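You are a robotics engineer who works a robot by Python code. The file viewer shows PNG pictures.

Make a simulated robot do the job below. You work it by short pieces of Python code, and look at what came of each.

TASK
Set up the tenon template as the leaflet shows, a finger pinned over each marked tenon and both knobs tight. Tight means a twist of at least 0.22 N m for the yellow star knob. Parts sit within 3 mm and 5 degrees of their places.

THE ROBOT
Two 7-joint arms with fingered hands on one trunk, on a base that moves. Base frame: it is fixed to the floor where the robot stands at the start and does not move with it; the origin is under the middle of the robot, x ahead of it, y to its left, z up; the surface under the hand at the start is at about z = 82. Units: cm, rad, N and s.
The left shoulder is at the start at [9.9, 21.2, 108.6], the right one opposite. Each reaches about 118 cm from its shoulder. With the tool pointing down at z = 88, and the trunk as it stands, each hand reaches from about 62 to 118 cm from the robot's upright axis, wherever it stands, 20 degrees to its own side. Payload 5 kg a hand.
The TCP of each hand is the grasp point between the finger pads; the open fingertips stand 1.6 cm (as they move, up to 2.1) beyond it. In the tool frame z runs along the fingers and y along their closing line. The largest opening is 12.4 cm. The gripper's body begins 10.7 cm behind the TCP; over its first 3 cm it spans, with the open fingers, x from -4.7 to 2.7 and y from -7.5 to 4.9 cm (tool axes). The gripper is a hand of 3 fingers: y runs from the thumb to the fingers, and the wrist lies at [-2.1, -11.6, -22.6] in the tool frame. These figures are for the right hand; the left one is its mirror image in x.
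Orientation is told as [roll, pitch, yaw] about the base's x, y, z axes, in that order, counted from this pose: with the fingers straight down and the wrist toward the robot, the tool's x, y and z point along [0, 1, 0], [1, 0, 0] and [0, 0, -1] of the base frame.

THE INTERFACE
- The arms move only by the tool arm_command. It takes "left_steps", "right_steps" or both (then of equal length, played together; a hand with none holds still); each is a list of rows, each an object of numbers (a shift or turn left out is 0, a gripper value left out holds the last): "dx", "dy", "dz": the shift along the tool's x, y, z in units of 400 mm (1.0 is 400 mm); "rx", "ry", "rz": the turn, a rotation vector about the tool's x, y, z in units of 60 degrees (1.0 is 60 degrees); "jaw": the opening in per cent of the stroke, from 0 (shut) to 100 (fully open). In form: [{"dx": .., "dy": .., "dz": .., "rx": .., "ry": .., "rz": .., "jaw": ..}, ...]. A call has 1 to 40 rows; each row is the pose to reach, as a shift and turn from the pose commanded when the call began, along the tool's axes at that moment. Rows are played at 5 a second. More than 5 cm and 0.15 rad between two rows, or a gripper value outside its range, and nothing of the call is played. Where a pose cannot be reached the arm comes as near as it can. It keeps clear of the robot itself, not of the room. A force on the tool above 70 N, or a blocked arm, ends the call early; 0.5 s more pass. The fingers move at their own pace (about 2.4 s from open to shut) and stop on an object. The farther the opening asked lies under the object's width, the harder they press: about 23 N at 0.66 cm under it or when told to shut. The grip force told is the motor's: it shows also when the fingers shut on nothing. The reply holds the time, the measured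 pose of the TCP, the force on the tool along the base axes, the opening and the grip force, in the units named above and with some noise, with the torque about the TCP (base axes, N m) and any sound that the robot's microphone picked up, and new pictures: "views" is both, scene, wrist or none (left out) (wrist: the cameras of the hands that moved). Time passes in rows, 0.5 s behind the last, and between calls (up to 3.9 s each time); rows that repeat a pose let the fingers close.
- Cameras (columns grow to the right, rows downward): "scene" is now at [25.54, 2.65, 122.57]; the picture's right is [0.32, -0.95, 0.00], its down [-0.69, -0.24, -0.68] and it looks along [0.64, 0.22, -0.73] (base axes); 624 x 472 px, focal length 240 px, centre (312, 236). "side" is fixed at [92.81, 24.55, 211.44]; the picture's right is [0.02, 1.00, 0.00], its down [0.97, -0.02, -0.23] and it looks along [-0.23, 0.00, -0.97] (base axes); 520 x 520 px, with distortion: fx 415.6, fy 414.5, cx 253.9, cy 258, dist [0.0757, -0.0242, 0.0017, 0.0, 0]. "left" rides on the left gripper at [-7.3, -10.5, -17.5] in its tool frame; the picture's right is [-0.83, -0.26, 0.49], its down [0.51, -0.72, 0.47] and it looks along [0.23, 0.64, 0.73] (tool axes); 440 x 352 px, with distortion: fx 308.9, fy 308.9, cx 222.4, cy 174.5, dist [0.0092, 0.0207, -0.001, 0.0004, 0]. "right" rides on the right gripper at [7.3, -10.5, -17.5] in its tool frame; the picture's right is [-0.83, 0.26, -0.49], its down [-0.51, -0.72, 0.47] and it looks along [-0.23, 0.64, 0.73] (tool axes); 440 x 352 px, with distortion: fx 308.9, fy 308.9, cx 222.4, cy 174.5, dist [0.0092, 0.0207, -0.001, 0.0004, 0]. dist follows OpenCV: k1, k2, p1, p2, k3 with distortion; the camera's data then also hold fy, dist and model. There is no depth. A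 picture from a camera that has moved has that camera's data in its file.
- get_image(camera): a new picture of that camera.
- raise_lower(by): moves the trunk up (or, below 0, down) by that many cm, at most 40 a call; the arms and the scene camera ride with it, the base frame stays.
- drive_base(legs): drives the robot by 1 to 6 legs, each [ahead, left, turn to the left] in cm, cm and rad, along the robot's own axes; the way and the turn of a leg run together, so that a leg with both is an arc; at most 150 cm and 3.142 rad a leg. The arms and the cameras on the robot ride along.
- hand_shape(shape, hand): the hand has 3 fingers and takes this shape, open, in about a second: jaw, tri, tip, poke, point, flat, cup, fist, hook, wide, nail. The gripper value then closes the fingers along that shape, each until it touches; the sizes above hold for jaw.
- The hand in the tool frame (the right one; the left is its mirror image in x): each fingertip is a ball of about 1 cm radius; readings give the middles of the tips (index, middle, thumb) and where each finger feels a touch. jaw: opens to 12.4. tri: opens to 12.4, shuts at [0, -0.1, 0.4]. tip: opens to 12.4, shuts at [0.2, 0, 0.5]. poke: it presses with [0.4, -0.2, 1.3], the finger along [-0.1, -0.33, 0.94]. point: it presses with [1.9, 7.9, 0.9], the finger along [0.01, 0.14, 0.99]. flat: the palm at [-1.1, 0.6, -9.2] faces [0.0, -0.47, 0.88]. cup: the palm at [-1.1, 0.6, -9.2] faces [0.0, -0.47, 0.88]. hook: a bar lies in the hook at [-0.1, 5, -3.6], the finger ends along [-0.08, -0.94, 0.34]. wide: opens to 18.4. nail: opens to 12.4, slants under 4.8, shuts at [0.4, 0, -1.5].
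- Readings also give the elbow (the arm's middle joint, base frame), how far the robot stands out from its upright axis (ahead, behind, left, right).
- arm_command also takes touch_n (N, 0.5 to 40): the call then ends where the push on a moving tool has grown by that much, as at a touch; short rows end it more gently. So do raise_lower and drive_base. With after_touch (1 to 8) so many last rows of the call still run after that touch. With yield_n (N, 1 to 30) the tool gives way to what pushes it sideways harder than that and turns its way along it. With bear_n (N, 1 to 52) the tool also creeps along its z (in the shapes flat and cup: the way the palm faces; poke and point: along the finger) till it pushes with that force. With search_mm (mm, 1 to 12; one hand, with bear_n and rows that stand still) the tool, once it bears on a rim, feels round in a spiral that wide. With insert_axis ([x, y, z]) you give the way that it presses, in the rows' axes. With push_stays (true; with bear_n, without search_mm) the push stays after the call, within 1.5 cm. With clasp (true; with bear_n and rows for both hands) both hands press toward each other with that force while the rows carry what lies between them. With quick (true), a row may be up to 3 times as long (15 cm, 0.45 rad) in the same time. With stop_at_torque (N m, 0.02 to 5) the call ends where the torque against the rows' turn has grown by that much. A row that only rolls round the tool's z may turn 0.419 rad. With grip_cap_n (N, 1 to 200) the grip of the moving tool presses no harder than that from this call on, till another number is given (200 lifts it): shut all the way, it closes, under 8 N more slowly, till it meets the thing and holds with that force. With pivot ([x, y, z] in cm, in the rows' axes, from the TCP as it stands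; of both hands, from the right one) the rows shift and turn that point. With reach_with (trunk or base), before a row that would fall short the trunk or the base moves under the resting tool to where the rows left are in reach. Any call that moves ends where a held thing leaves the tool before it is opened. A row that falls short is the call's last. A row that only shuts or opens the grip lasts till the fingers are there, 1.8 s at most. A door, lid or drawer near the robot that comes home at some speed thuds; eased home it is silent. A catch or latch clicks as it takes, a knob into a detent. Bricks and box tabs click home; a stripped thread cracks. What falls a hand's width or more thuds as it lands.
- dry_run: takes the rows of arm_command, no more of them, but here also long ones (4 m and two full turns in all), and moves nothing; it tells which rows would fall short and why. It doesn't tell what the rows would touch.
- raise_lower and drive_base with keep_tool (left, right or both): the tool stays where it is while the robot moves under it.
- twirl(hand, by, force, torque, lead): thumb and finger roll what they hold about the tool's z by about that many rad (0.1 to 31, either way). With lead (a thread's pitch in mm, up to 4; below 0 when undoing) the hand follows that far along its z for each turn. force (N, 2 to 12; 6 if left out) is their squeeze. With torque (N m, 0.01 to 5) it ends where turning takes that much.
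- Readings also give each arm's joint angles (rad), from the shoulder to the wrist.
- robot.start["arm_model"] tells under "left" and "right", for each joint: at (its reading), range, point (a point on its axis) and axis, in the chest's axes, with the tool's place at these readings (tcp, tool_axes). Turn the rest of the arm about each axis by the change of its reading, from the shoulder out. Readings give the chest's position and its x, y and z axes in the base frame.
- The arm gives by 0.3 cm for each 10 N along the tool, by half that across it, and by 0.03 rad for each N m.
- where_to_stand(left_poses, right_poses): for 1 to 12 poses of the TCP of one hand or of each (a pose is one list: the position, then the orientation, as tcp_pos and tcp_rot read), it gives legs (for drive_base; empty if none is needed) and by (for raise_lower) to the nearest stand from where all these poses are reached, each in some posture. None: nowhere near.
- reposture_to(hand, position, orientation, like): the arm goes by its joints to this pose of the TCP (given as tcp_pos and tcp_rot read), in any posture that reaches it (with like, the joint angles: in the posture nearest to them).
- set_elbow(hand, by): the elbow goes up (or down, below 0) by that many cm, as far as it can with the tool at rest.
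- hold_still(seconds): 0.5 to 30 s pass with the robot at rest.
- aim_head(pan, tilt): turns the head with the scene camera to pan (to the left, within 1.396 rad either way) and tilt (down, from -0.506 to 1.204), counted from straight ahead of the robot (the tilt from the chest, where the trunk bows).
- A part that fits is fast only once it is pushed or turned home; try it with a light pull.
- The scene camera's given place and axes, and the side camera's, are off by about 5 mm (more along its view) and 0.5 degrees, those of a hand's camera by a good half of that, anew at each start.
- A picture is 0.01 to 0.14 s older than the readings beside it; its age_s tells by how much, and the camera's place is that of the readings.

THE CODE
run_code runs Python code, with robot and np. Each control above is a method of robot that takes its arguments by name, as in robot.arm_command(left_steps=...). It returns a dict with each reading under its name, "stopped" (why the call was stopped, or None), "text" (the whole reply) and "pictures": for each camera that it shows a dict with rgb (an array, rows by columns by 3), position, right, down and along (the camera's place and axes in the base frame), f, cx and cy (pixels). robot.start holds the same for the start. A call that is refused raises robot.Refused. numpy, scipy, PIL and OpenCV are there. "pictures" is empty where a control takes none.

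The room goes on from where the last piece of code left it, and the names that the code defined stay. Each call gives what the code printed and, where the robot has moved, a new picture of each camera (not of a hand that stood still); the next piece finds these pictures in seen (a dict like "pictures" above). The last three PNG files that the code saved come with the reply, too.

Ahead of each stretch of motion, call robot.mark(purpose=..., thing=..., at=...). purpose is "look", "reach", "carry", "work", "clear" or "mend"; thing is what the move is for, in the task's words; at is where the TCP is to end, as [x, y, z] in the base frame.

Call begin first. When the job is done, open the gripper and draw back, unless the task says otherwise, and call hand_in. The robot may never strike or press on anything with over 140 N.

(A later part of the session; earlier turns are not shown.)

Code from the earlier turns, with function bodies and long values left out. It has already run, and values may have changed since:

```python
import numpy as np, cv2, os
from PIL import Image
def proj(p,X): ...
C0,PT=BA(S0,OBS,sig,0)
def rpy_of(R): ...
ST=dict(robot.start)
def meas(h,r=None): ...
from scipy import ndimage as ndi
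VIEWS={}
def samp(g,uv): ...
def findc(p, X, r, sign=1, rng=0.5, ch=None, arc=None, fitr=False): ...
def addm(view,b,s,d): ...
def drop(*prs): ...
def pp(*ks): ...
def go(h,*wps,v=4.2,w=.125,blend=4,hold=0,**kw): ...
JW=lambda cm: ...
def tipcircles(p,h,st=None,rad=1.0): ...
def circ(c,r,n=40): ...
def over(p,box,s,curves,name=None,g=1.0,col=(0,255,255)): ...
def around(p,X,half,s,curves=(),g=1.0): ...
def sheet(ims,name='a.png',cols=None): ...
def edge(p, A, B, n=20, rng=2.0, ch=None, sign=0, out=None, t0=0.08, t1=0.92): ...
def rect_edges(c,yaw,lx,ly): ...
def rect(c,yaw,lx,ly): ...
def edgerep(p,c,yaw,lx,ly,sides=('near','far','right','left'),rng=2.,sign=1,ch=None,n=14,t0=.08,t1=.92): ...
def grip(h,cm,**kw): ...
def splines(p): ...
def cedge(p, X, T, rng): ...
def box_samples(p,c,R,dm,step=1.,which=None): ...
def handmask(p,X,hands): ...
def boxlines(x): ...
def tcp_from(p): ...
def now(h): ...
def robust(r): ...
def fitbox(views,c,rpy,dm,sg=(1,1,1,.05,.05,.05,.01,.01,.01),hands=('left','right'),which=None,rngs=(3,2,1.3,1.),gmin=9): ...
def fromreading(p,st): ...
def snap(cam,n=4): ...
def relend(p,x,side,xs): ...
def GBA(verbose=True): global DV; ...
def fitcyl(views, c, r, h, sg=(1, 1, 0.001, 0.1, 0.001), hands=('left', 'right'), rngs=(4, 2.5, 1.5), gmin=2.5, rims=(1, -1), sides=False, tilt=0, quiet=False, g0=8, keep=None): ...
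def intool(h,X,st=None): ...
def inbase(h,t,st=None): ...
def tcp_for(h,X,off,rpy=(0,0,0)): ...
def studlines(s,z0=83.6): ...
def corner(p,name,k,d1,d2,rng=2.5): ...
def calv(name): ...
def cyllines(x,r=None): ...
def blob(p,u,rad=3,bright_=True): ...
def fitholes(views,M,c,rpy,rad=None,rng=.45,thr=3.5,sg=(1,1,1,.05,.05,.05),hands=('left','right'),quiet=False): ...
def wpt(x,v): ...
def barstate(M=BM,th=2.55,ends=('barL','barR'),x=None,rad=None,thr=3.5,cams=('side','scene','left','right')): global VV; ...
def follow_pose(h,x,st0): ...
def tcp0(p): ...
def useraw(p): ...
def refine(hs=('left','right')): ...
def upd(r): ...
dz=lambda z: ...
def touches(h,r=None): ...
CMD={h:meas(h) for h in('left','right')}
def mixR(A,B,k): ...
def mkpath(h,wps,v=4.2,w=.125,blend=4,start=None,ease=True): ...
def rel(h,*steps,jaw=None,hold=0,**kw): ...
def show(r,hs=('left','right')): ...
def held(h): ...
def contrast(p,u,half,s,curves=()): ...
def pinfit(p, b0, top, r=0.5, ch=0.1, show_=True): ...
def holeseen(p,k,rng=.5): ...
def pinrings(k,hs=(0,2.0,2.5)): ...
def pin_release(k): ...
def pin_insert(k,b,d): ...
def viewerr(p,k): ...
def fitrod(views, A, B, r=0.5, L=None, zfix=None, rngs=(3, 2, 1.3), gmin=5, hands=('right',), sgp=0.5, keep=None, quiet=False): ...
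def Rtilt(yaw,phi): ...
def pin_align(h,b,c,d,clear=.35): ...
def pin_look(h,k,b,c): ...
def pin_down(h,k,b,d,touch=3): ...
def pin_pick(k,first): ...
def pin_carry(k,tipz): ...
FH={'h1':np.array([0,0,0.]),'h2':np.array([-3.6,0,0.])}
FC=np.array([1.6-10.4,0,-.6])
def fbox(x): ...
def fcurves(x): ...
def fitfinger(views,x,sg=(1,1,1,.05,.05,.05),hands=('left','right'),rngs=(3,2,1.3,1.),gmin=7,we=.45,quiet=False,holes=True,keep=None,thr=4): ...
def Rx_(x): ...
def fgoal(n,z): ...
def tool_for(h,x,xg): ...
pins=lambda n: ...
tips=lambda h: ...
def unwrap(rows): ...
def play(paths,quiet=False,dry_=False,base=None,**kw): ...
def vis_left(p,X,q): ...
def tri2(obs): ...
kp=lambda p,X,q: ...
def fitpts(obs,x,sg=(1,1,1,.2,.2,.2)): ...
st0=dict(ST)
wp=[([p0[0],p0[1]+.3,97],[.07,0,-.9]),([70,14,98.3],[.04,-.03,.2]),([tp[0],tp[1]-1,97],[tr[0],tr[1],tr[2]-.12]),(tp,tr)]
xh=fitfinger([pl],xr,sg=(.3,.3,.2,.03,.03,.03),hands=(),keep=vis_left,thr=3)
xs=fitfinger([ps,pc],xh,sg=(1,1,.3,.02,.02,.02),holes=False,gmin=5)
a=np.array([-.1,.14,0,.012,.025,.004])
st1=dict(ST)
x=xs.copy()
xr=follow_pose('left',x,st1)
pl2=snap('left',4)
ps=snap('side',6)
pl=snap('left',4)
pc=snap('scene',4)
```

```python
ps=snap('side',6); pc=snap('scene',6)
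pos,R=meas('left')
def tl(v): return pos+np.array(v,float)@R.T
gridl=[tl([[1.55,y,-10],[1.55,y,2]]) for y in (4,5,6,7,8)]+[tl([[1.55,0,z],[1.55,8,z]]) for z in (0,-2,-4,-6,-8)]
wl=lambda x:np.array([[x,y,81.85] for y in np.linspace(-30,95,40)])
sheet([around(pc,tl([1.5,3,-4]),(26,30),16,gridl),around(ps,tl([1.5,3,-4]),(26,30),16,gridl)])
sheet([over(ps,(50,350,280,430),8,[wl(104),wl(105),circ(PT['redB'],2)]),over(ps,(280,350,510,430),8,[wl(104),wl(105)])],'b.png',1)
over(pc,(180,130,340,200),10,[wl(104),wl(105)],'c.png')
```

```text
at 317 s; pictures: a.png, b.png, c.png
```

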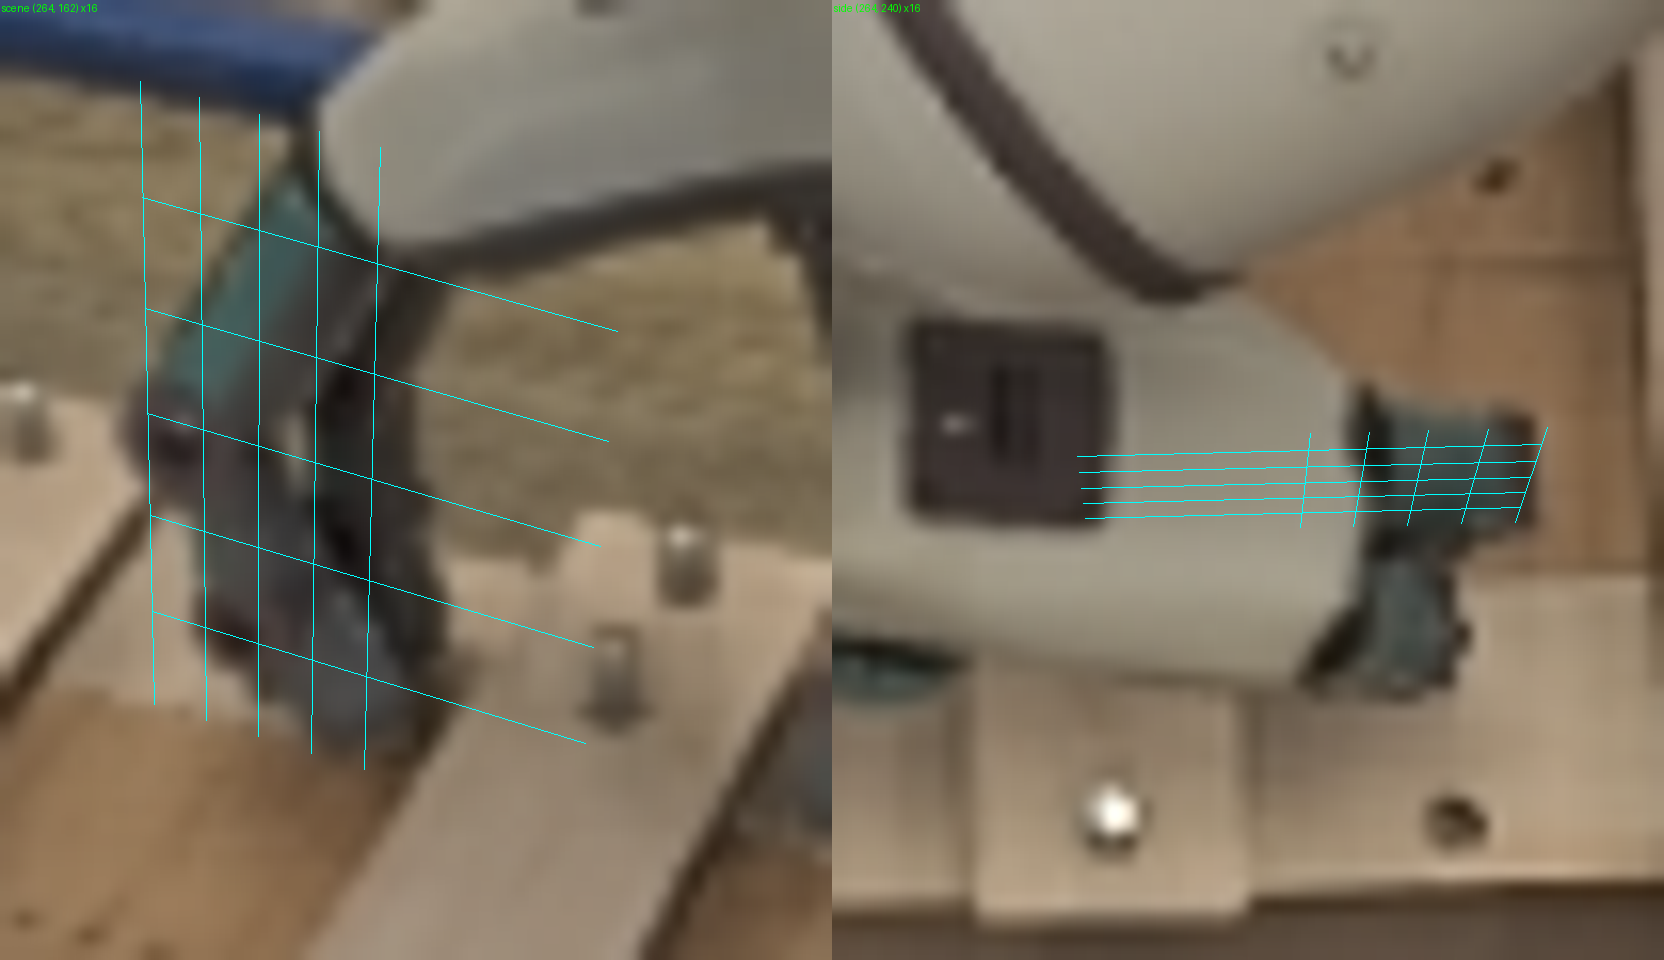

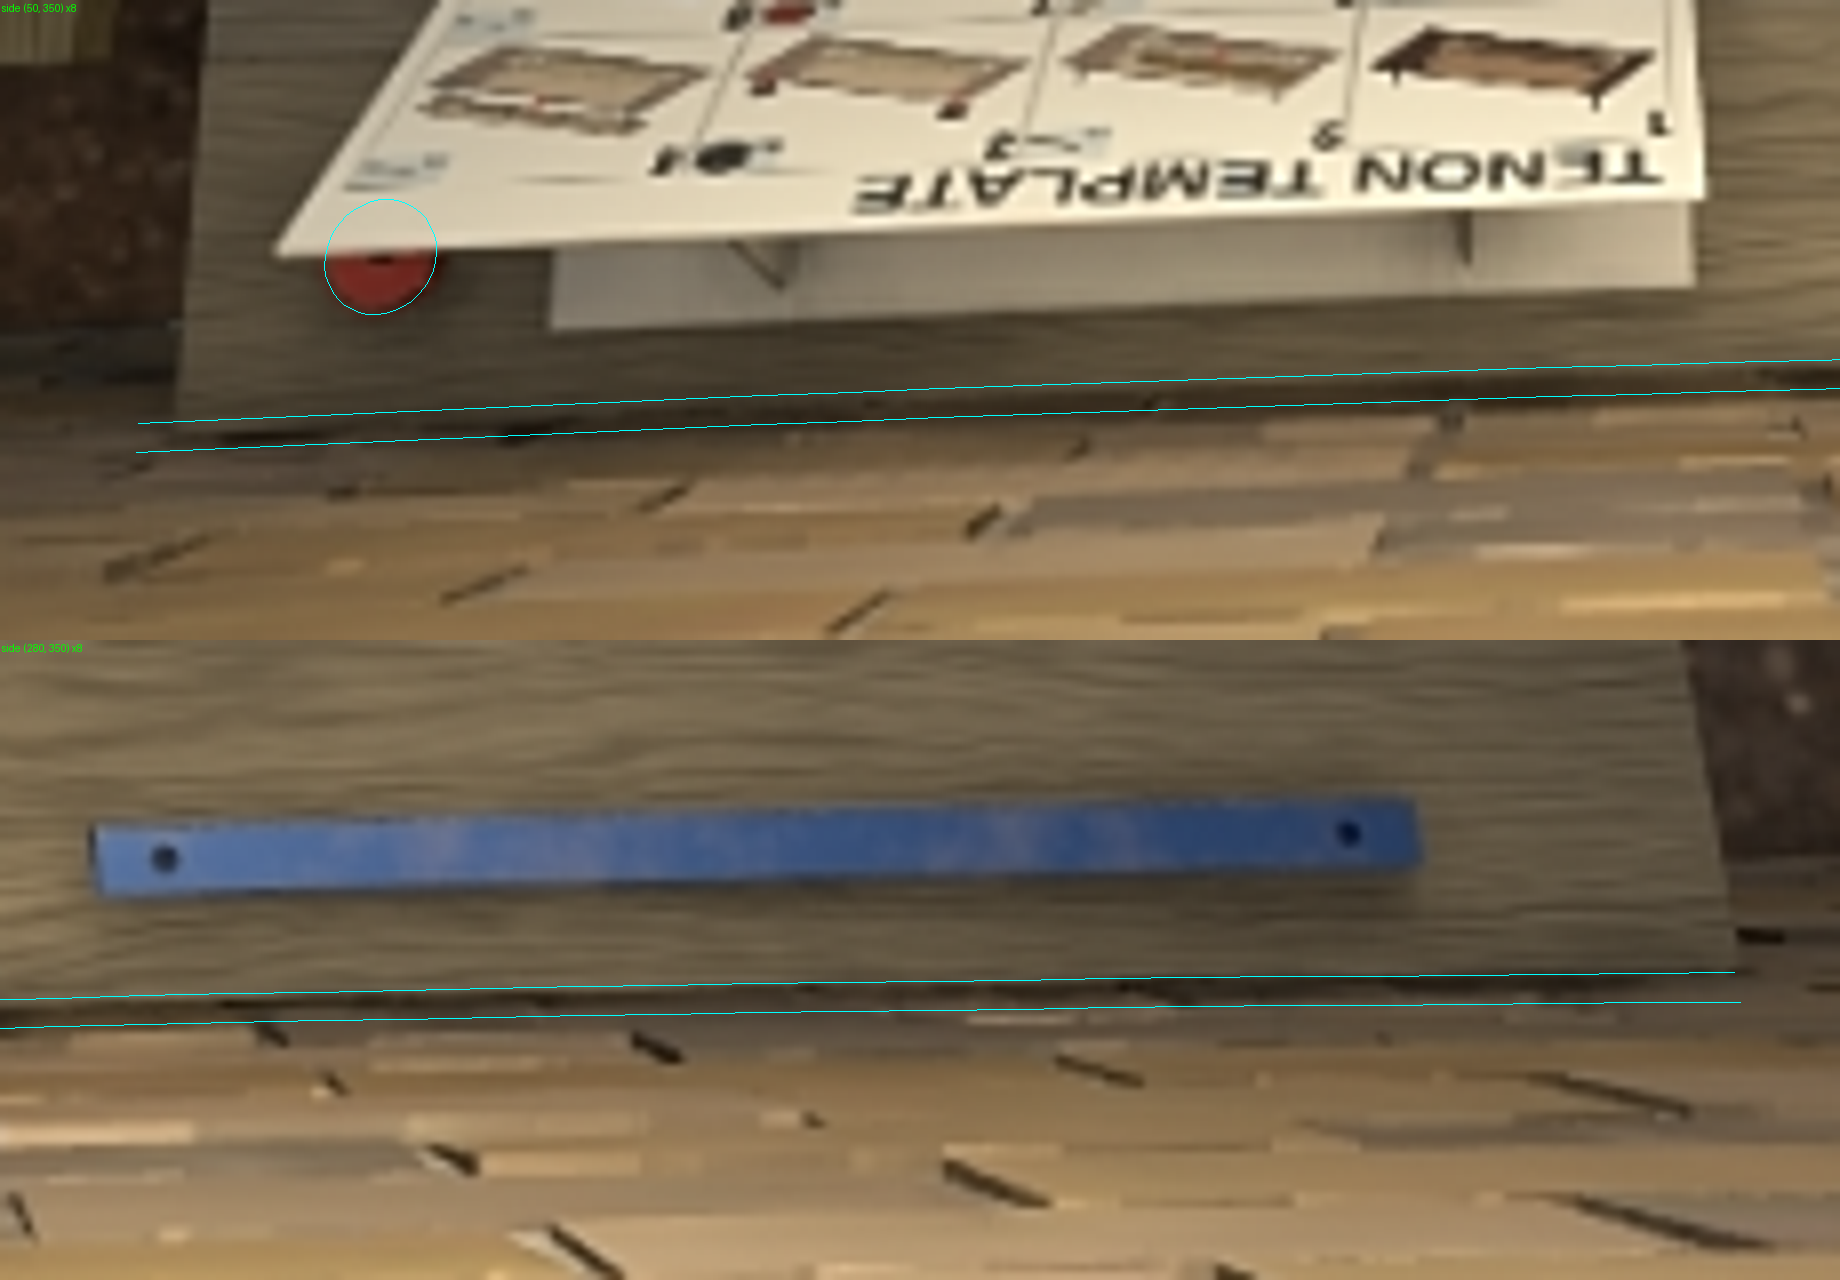

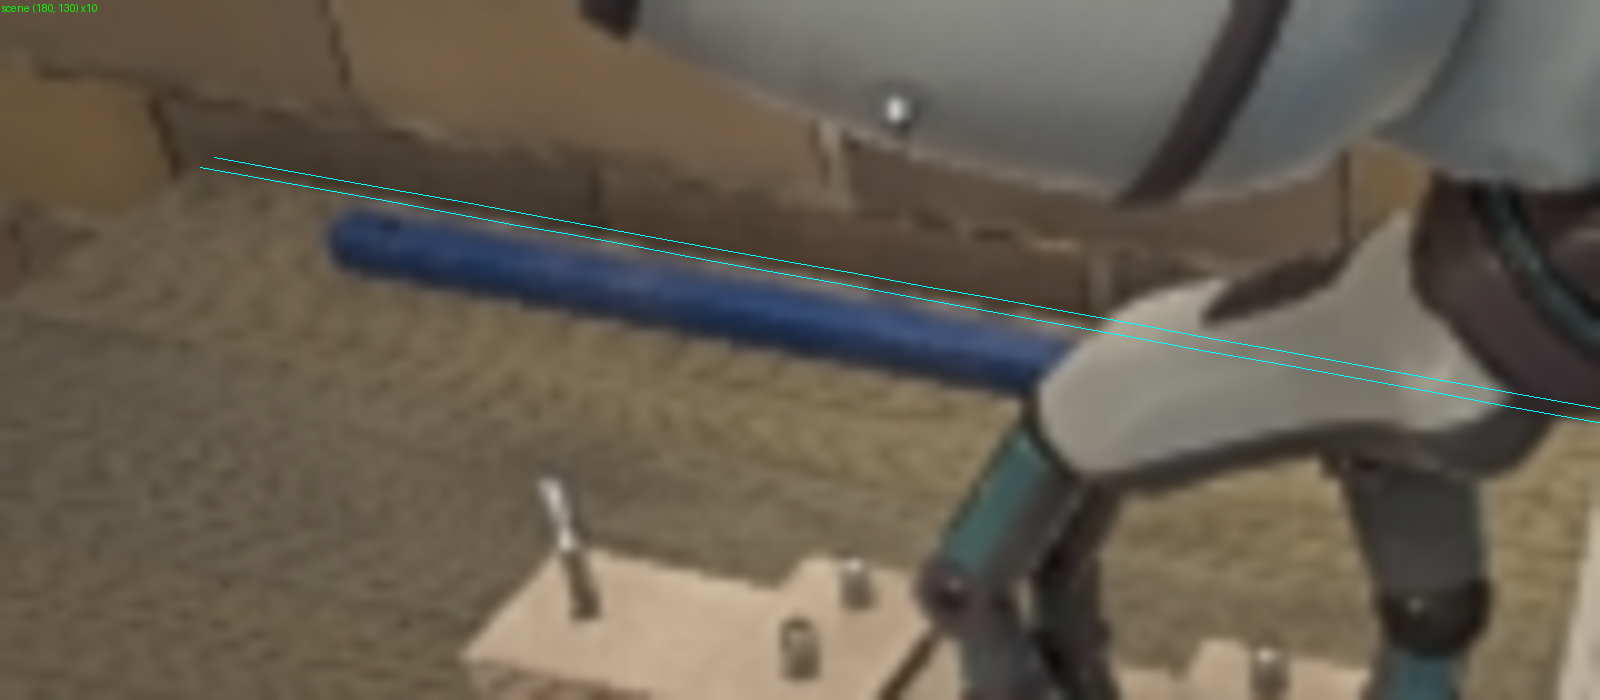

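```python
import cv2
def warpx(p,x,ys,zs):
    Y,Z=np.meshgrid(ys,zs); u=proj(p,np.c_[np.full(Y.size,x),Y.ravel(),Z.ravel()]).astype(np.float32)
    return cv2.remap(p['f32'].astype(np.float32),u[:,0].reshape(Y.shape),u[:,1].reshape(Y.shape),cv2.INTER_LINEAR)
def sweep(pa,pb,ys,zs,xs):
    out=[]
    for x_ in xs:
        a,b_=[warpx(p,x_,ys,zs).mean(2) for p in(pa,pb)]
        a,b_=[ndi.gaussian_filter(i,(3,1.5))-ndi.gaussian_filter(i,12) for i in(a,b_)]
        out.append((a*b_).sum()/np.sqrt((a*a).sum()*(b_*b_).sum()))
    return np.array(out)
xs_=np.arange(102,112,.2)
for ys,zs in ((np.arange(70,130,.3),np.arange(100,84,-.3)),(np.arange(-60,-25,.3),np.arange(125,105,-.3))):
    o=sweep(ps,pc,ys,zs,xs_); print(xs_[o.argmax()],o.max(),o.round(2).tolist())
pr=snap('right',3)
o=sweep(ps,pr,np.arange(-70,-32,.3),np.arange(95,70,-.3),xs_); print(xs_[o.argmax()],o.max())
xw=xs_[o.argmax()]
ys,zs=np.arange(60,130,.1),np.arange(104,78,-.1)
sheet([Image.fromarray(np.clip(warpx(p,x_,ys,zs)*1.4,0,255).astype(np.uint8)) for x_ in (104.2,106) for p in(ps,pc)],cols=2)
```

```text
103.20000000000002 0.12473863 [-0.029999999329447746, -0.029999999329447746, -0.019999999552965164, -0.09000000357627869, -0.09000000357627869, 0.05999999865889549, 0.11999999731779099, 0.05999999865889549, -0.009999999776482582, -0.03999999910593033, -0.05000000074505806, 0.009999999776482582, 0.07000000029802322, 0.05999999865889549, 0.029999999329447746, -0.019999999552965164, -0.05000000074505806, -0.07000000029802322, -0.07000000029802322, -0.009999999776482582, 0.07000000029802322, 0.10000000149011612, 0.07999999821186066, 0.029999999329447746, -0.029999999329447746, -0.05999999865889549, -0.07999999821186066, -0.09000000357627869, -0.09000000357627869, -0.05999999865889549, -0.03999999910593033, -0.029999999329447746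, -0.029999999329447746, -0.03999999910593033, -0.03999999910593033, -0.029999999329447746, -0.029999999329447746, -0.03999999910593033, -0.05999999865889549, -0.07999999821186066, -0.07000000029802322, -0.019999999552965164, 0.03999999910593033, 0.09000000357627869, 0.10000000149011612, 0.07000000029802322, 0.029999999329447746, 0.009999999776482582, -0.029999999329447746, -0.07999999821186066]
102.0 0.20795915 [0.20999999344348907, 0.1599999964237213, 0.14000000059604645, 0.15000000596046448, 0.12999999523162842, 0.10000000149011612, 0.07999999821186066, 0.05999999865889549, 0.03999999910593033, 0.019999999552965164, 0.029999999329447746, 0.029999999329447746, -0.0, -0.029999999329447746, -0.03999999910593033, -0.05999999865889549, -0.07999999821186066, -0.07999999821186066, -0.07000000029802322, -0.05000000074505806, -0.05000000074505806, -0.07999999821186066, -0.11999999731779099, -0.14000000059604645, -0.14000000059604645, -0.14000000059604645, -0.15000000596046448, -0.15000000596046448, -0.15000000596046448, -0.15000000596046448, -0.1599999964237213, -0.1599999964237213, -0.1599999964237213, -0.17000000178813934, -0.17000000178813934, -0.17000000178813934, -0.17000000178813934, -0.1599999964237213, -0.15000000596046448, -0.14000000059604645, -0.11999999731779099, -0.10999999940395355, -0.10999999940395355, -0.11999999731779099, -0.11999999731779099, -0.11999999731779099, -0.11999999731779099, -0.10999999940395355, -0.10999999940395355, -0.10999999940395355]
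108.00000000000009 0.11248459
at 317 s; pictures: a.png
```

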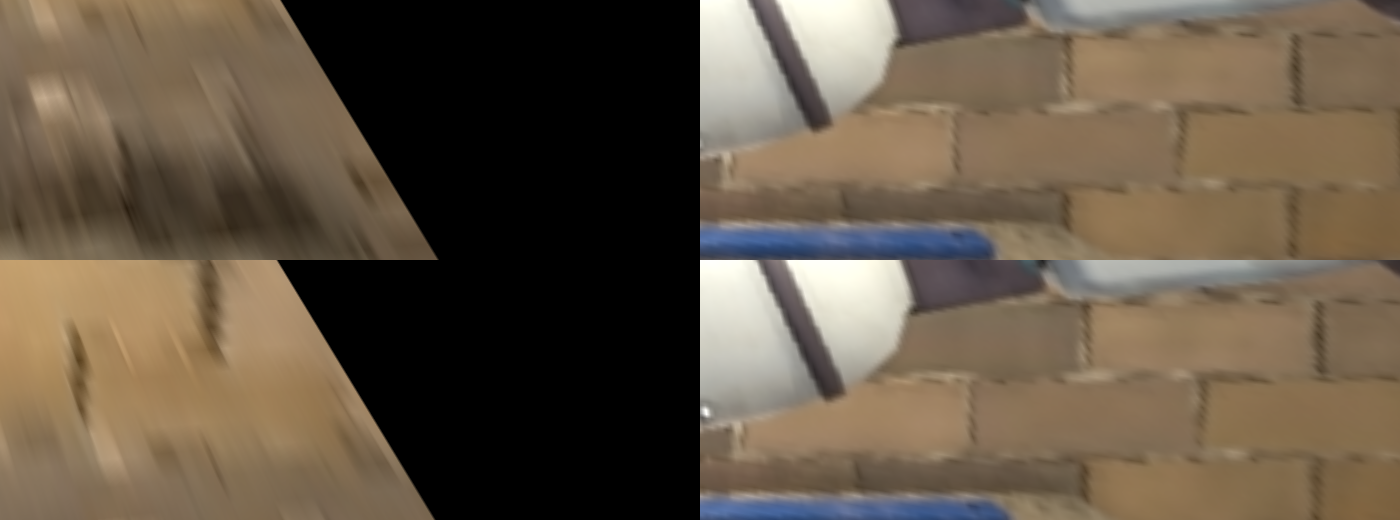

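```python
print({k:(v['cam'],np.round(v['position'],0).tolist()) for k,v in VIEWS.items()})
xs_=np.arange(98,125,.25)
k0=[k for k in VIEWS if VIEWS[k]['cam']=='scene'][0]; p0_=calv(k0)
if 'f32' not in p0_: p0_['f32']=p0_['rgb'].astype(np.float32)
for nm,pa,pb,ys,zs in (('scene-scene L',p0_,pc,np.arange(105,150,.3),np.arange(100,65,-.3)),('scene-scene R',p0_,pc,np.arange(-50,-20,.3),np.arange(130,108,-.3)),('scene0-right',p0_,pr,np.arange(-60,-33,.3),np.arange(88,70,-.3))):
    o=sweep(pa,pb,ys,zs,xs_); print(nm,xs_[o.argmax()],o.max())
ys,zs=np.arange(-70,-10,.1),np.arange(110,60,-.1)
sheet([Image.fromarray(np.clip(warpx(p,x_,ys,zs)*1.4,0,255).astype(np.uint8)) for x_ in (104.2,108) for p in(p0_,pc,pr)],cols=3)
```

```text
{'scene0': ('scene', [26.0, 3.0, 123.0]), 'side0': ('side', [93.0, 25.0, 211.0]), 'left0': ('left', [63.0, 38.0, 137.0]), 'right0': ('right', [53.0, -9.0, 127.0]), 'scene1': ('scene', [23.0, 14.0, 134.0]), 'side1': ('side', [93.0, 25.0, 211.0]), 'left1': ('left', [63.0, 48.0, 137.0]), 'right1': ('right', [53.0, 1.0, 127.0]), 'left2': ('left', [71.0, 47.0, 110.0]), 'left3': ('left', [71.0, 48.0, 104.0]), 'scene4': ('scene', [23.0, 14.0, 134.0]), 'left4': ('left', [46.0, 25.0, 112.0]), 'left5': ('left', [45.0, 26.0, 108.0]), 'right5': ('right', [53.0, 1.0, 127.0]), 'left6': ('left', [63.0, 63.0, 107.0]), 'right6': ('right', [57.0, -17.0, 107.0]), 'scene6': ('scene', [23.0, 14.0, 134.0]), 'left8': ('left', [62.0, 47.0, 117.0]), 'right8': ('right', [62.0, 19.0, 117.0]), 'scene8': ('scene', [23.0, 14.0, 134.0]), 'left9': ('left', [78.0, 47.0, 107.0]), 'right9': ('right', [46.0, 2.0, 116.0]), 'side13': ('side', [93.0, 25.0, 212.0]), 'scene13': ('scene', [23.0, 14.0, 134.0]), 'left12': ('left', [62.0, 25.0, 108.0]), 'right13': ('right', [46.0, 2.0, 116.0]),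 'right14': ('right', [46.0, 6.0, 107.0]), 'right16': ('right', [64.0, 53.0, 112.0]), 'right14b': ('right', [46.0, 6.0, 107.0]), 'right15': ('right', [43.0, -0.0, 103.0]), 'right16b': ('right', [62.0, 46.0, 112.0]), 'right18': ('right', [62.0, 46.0, 112.0]), 'right20': ('right', [62.0, 33.0, 111.0])}
scene-scene L 105.0 0.72069657
scene-scene R 108.0 0.2250993
scene0-right 103.75 0.410976
at 317 s; pictures: a.png
```

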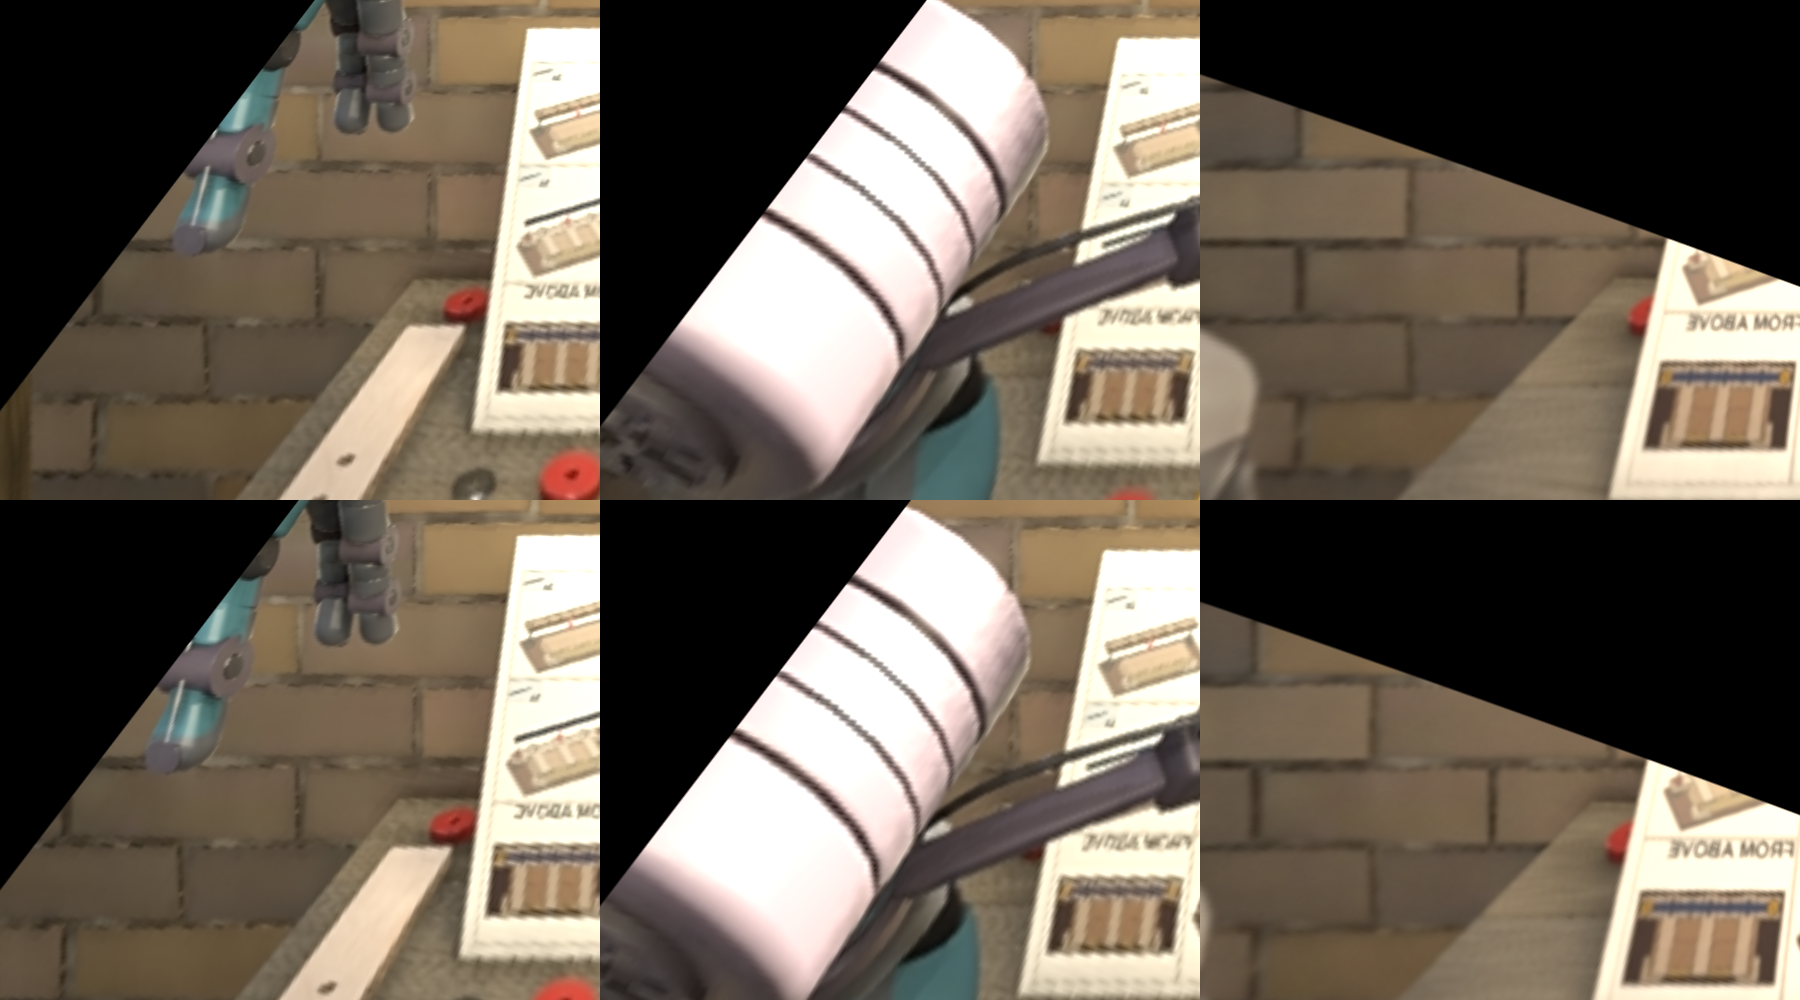

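```python
pos,R=CMD['left']; e0=rpy_of(R)
wp=[([pos[0],pos[1],97],e0),([76,52,101],[0,0,.7],JW(12.4)),([87,75,100],[0,0,0])]
dr=go('left',*wp,dry_=True); print(dr)
robot.mark(purpose='clear',thing='finger',at=[87,75,100])
r=go('left',*wp)
ps=snap('side',10); pc=snap('scene',8)
FF={}
for n in(0,2,4):
    FF[n]=fitfinger([ps],fgoal(n,89.92),sg=(1,1,.01,.001,.001,.03),holes=False,gmin=4); print(n,wpt(FF[n],FC))
cv=sum([fcurves(FF[n]) for n in FF],[])
over(ps,(190,215,375,310),10,cv,'a.png'); over(pc,(205,170,405,300),9,[],'b.png')
```

```text
every row is in reach
t=320.9
 l pos [86.92, 75.33, 100.01] rot [0.0, -0.003, 0.006] F [0.0, 0.6, 0.0] T [-0.02, 0.0, -0.01] gap 12.29/0.1 elb [31, 73, 124] tips [[-0.83,7.09,0.38],[1.49,7.22,0.53],[-0.06,-7.33,0.19]]
finger [74.48 20.22 89.92] [-0.0, 0.0, 0.0131] [(84, 0.13)] []
0 [65.68 20.1  89.32]
finger [74.37 33.23 89.92] [0.0, 0.0, -0.0072] [(84, 0.16)] []
2 [65.57 33.29 89.32]
finger [74.37 46.2  89.92] [0.0, -0.0, -0.0081] [(80, 0.22)] []
4 [65.57 46.27 89.32]
at 321 s; pictures: scene, left, side, a.png, b.png
```

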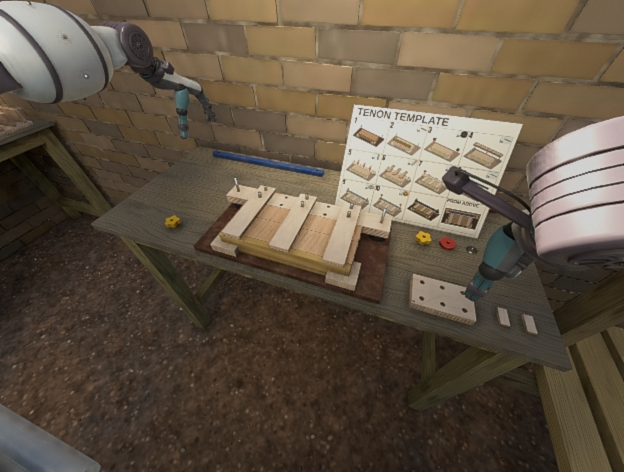

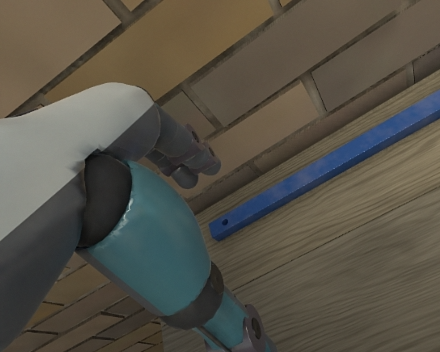

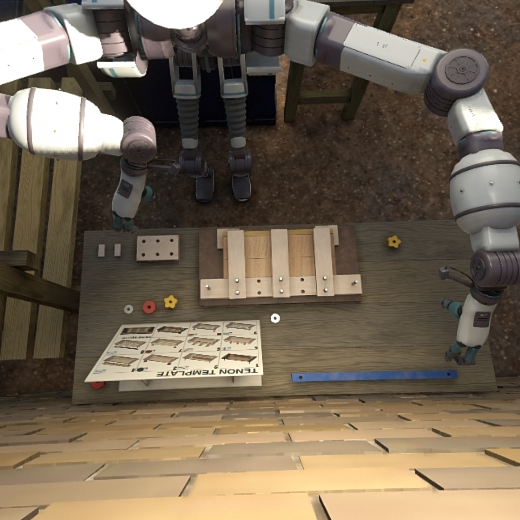

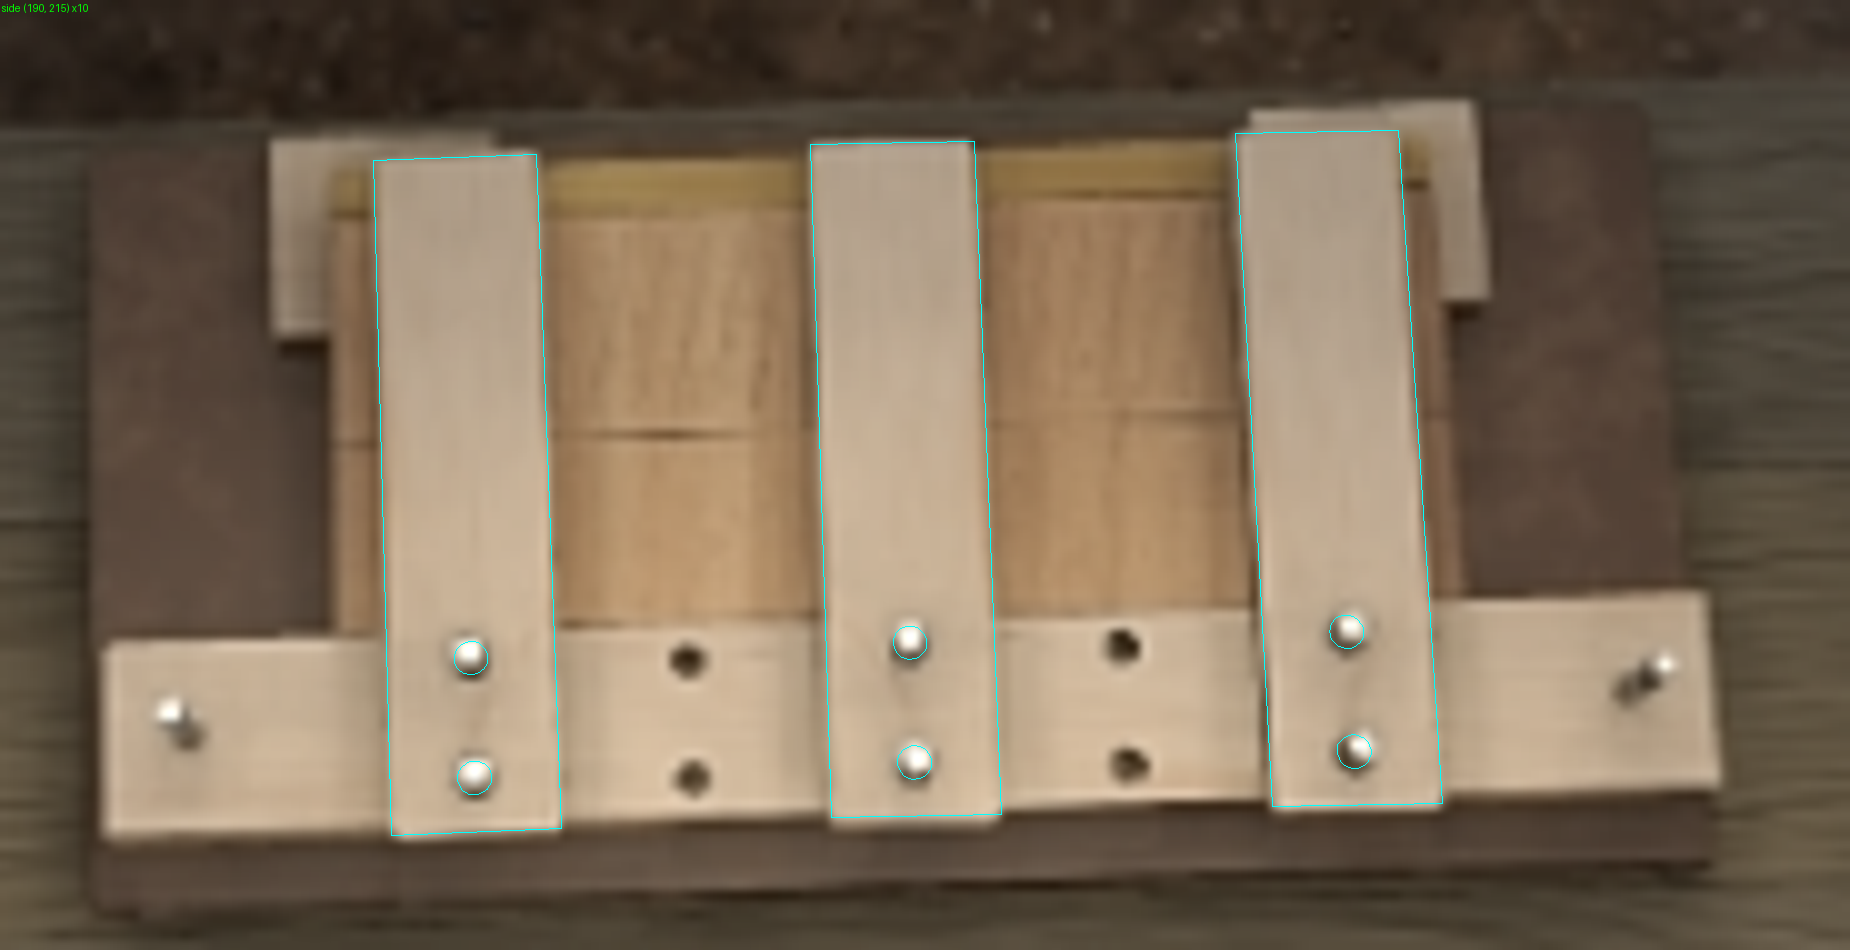

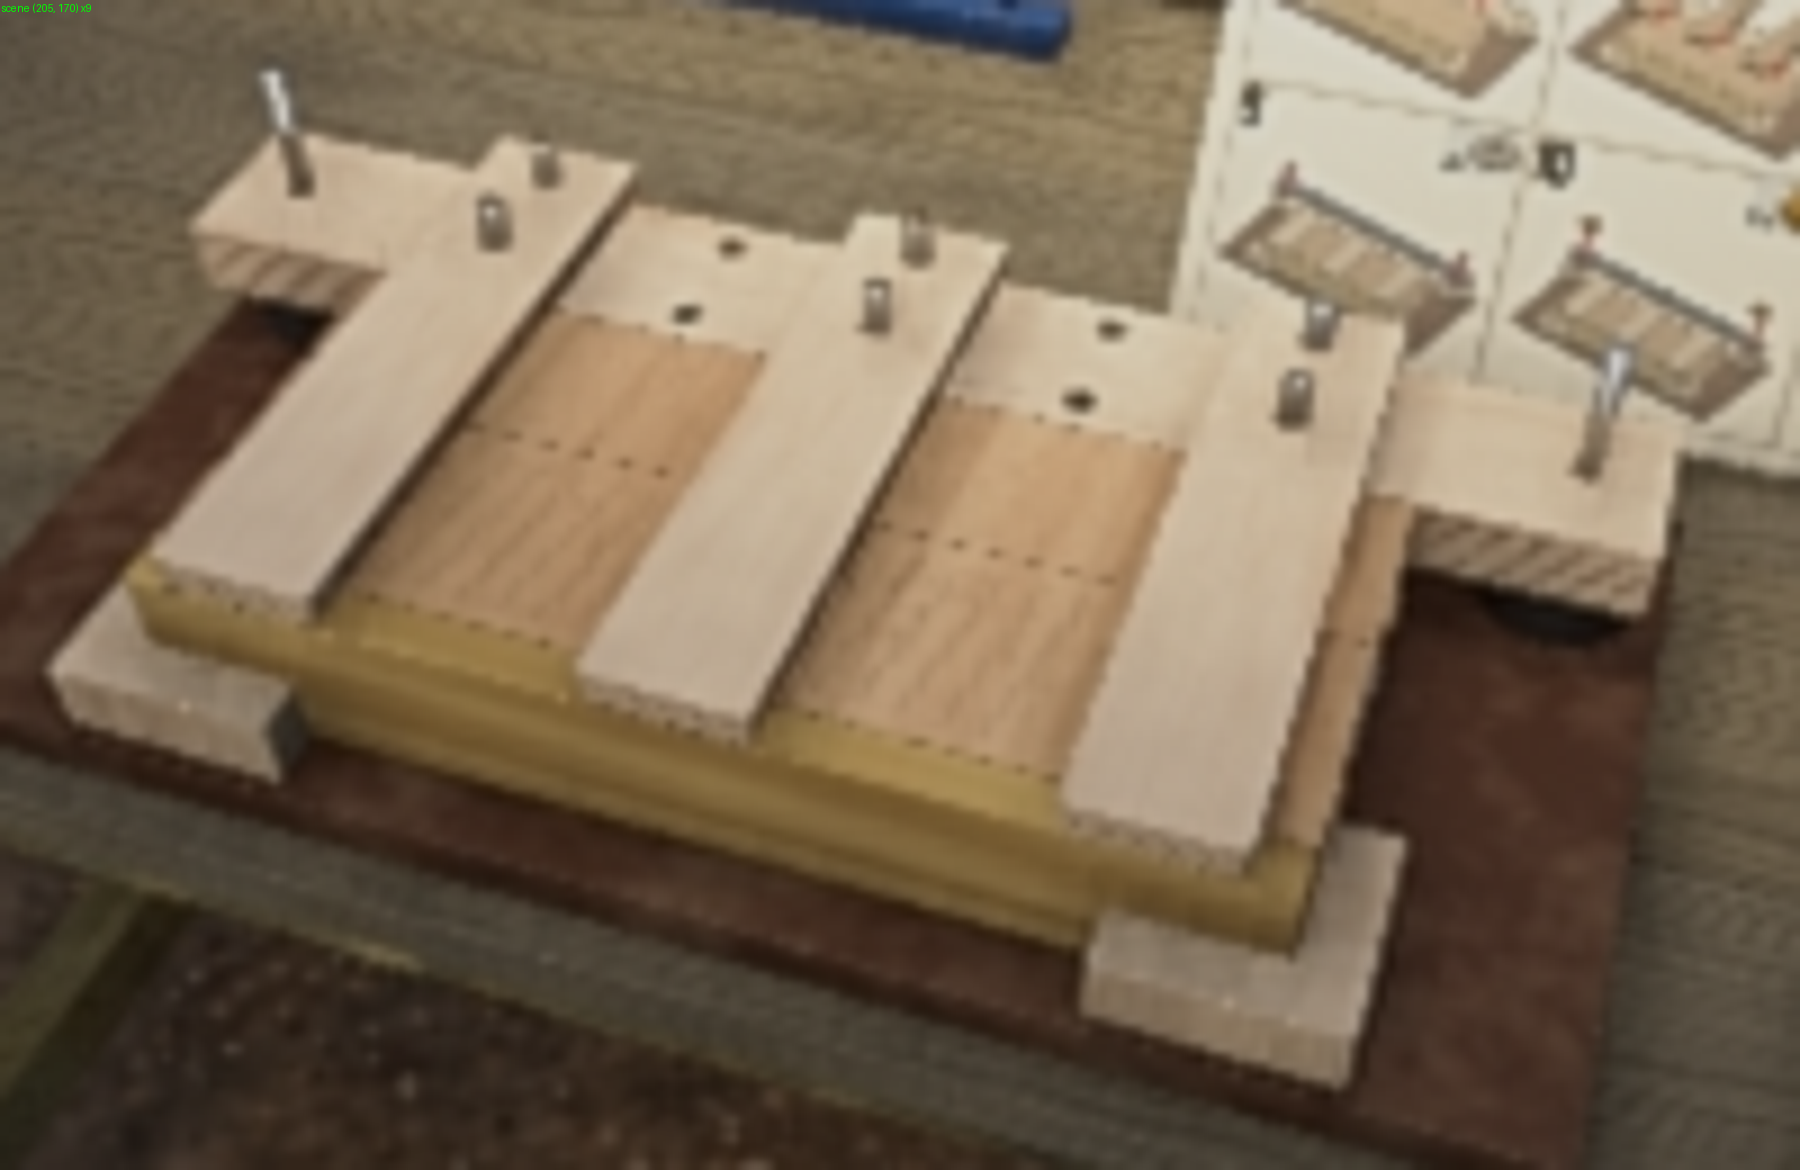

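```python
rA=fitcyl([ps,pc],[77.1,-7.25,83.0],2.0,1.15,sg=(1,1,.3,.2,.2),hands=())
yR=-.78; eR=[0,-.015,yR]
tR=tcp_for('right',[rA[0],rA[1],83.5],[-.4,.2,0],eR); print(tR)
wp=[([72,-6.8,96],[0,0,yR],JW(4.9)),([tR[0]-.3,tR[1],90],eR),([tR[0],tR[1],86],eR)]
dr=go('right',*wp,dry_=True,v=3.5,blend=3); print(dr)
if dr.startswith('every'):
    robot.mark(purpose='reach',thing='red spacer',at=tR.round(1).tolist())
    r=go('right',*wp,v=3.5,blend=3,hold=1)
    pr=snap('right',4)
    vis_right=lambda p,X:np.ones(len(X),bool) if p['cam']!='right' else proj(p,X)[:,0]<205
    xx=fitcyl([pr],rA[:3],rA[3],rA[4],sg=(1,1,.05,.001,.001),hands=(),keep=vis_right); print(intool('right',xx[:3]))
    over(pr,(0,0,440,352),2.5,[circ(xx[:3],xx[3]),circ(xx[:3],.45)]+tips('right'),'b.png')
```

```text
cyl [77.01 -7.27 83.02] r 1.915 h 1.02 tilt [-0.0, -0.0] [(63, 0.14), (68, 0.18)]
[77.15 -6.84 83.5 ]
every row is in reach
t=323.4
 r pos [77.17, -6.94, 86.09] rot [-0.001, -0.019, -0.782] F [-0.5, 0.3, -0.6] T [-0.02, -0.06, 0.0] gap 4.93/0.0 elb [48, -35, 128] tips [[0.8,3.46,0.45],[-1.55,3.4,0.5],[-0.03,-3.48,0.21]]
cyl [77.19 -7.2  83.02] r 1.915 h 1.02 tilt [-0.0, -0.0] [(38, 0.23)]
[-0.16  0.13  3.07]
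at 323 s; pictures: scene, right, side, b.png
```

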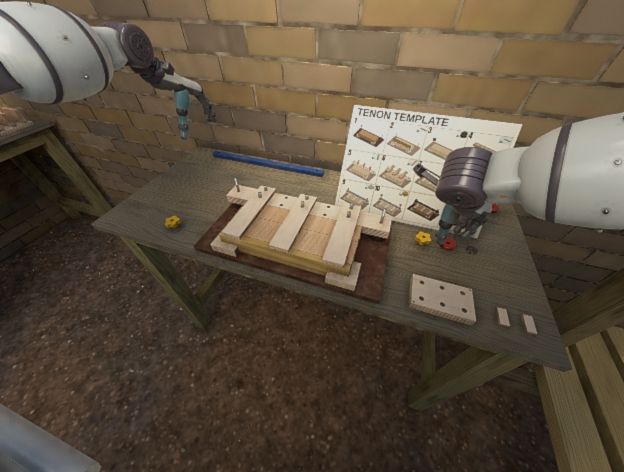

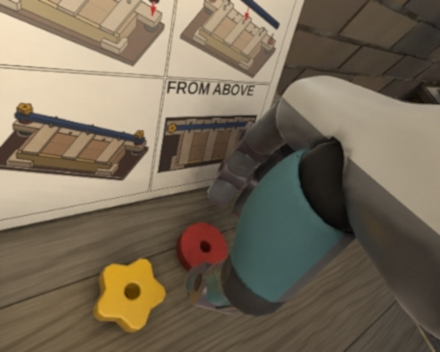

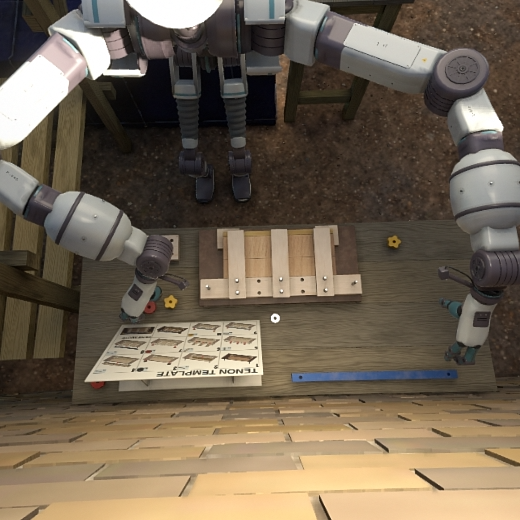

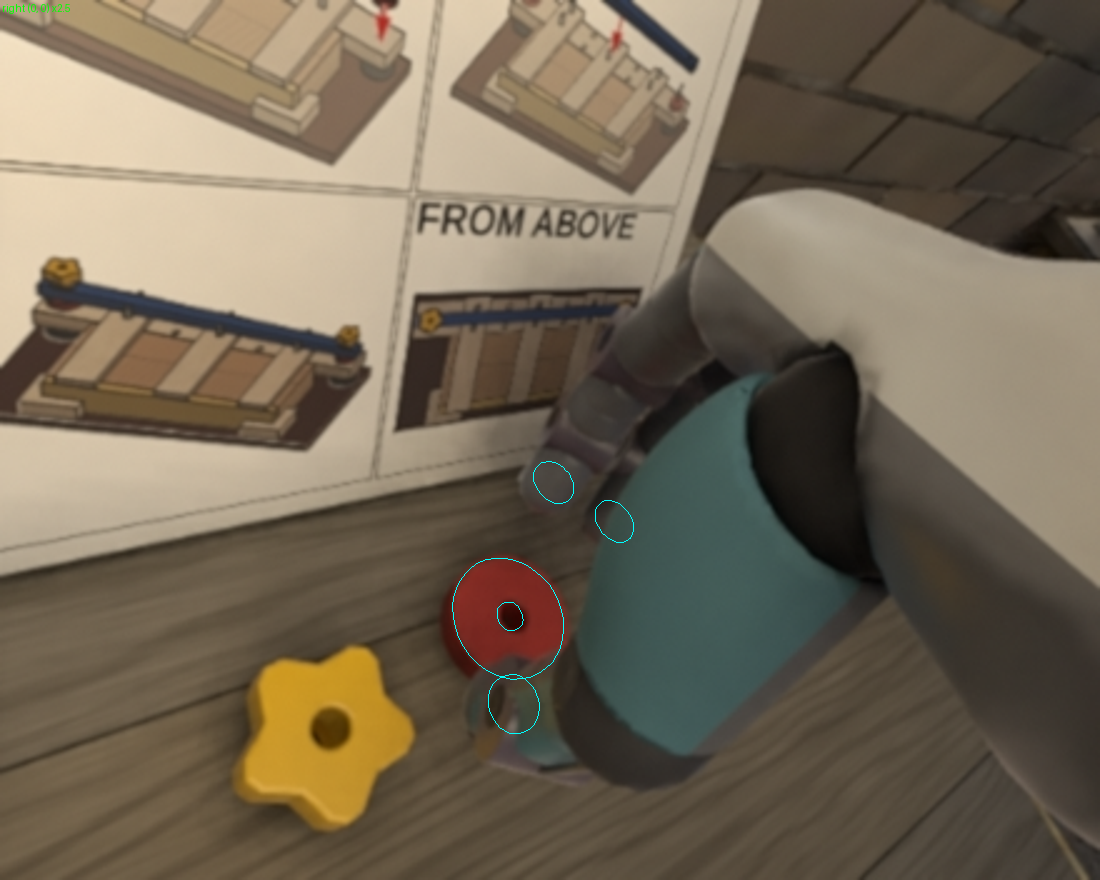

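```python
R=meas('right')[1]; a=R@np.array([.1,0,0])
r=rel('right',*[a+[0,0,-z] for z in (.6,1.2,1.7,2.05,2.3,2.5,2.7,2.9)],touch_n=3.5)
if meas('right')[0][2]<83.8:
    r=rel('right',(0,0,-.1),jaw=0,hold=7,grip_cap_n=9)
pr=snap('right',4)
xx=fitcyl([pr],inbase('right',[-.4,-.1,.5]),1.95,1.1,sg=(1,1,.1,.05,.001),hands=(),keep=vis_right); print(intool('right',xx[:3]))
over(pr,(120,150,300,330),6,[circ(xx[:3],xx[3]),circ(xx[:3],.45)]+tips('right'),'b.png')
```

```text
t=325.7 STOP: stopped in row 8 (right hand): the force on the tool changed by as muc
 r pos [77.24, -6.96, 83.69] rot [0.0, -0.018, -0.782] F [0.1, 0.4, 0.1] T [-0.01, 0.01, 0.05] gap 4.93/0.1 elb [49, -34, 127] tips [[0.8,3.46,0.45],[-1.55,3.4,0.5],[-0.03,-3.48,0.21]]
  | right_touch: [-, -, [0.48, -4.05, 1.61]]
t=328.2
 r pos [77.23, -6.92, 83.73] rot [0.001, -0.015, -0.781] F [-0.2, 0.9, 4.7] T [0.14, 0.08, 0.0] gap 2.91/9.3 elb [49, -35, 127] tips [[0.92,2.2,0.39],[-1.59,2.24,0.54],[0.06,-2.88,0.39]]
  | right_mean force: [-0.64, 0.73, 4.23] | right_touch: [[0.62, 1.48, 0.54], [-1.36, 1.45, 0.55], [-0.01, -2.45, 0.94]]
cyl [76.97 -7.01 83.21] r 1.942 h 1.10 tilt [-0.0, 0.0] [(23, 0.3)]
[-0.25 -0.13  0.51]
at 328 s; pictures: scene, right, side, b.png
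```

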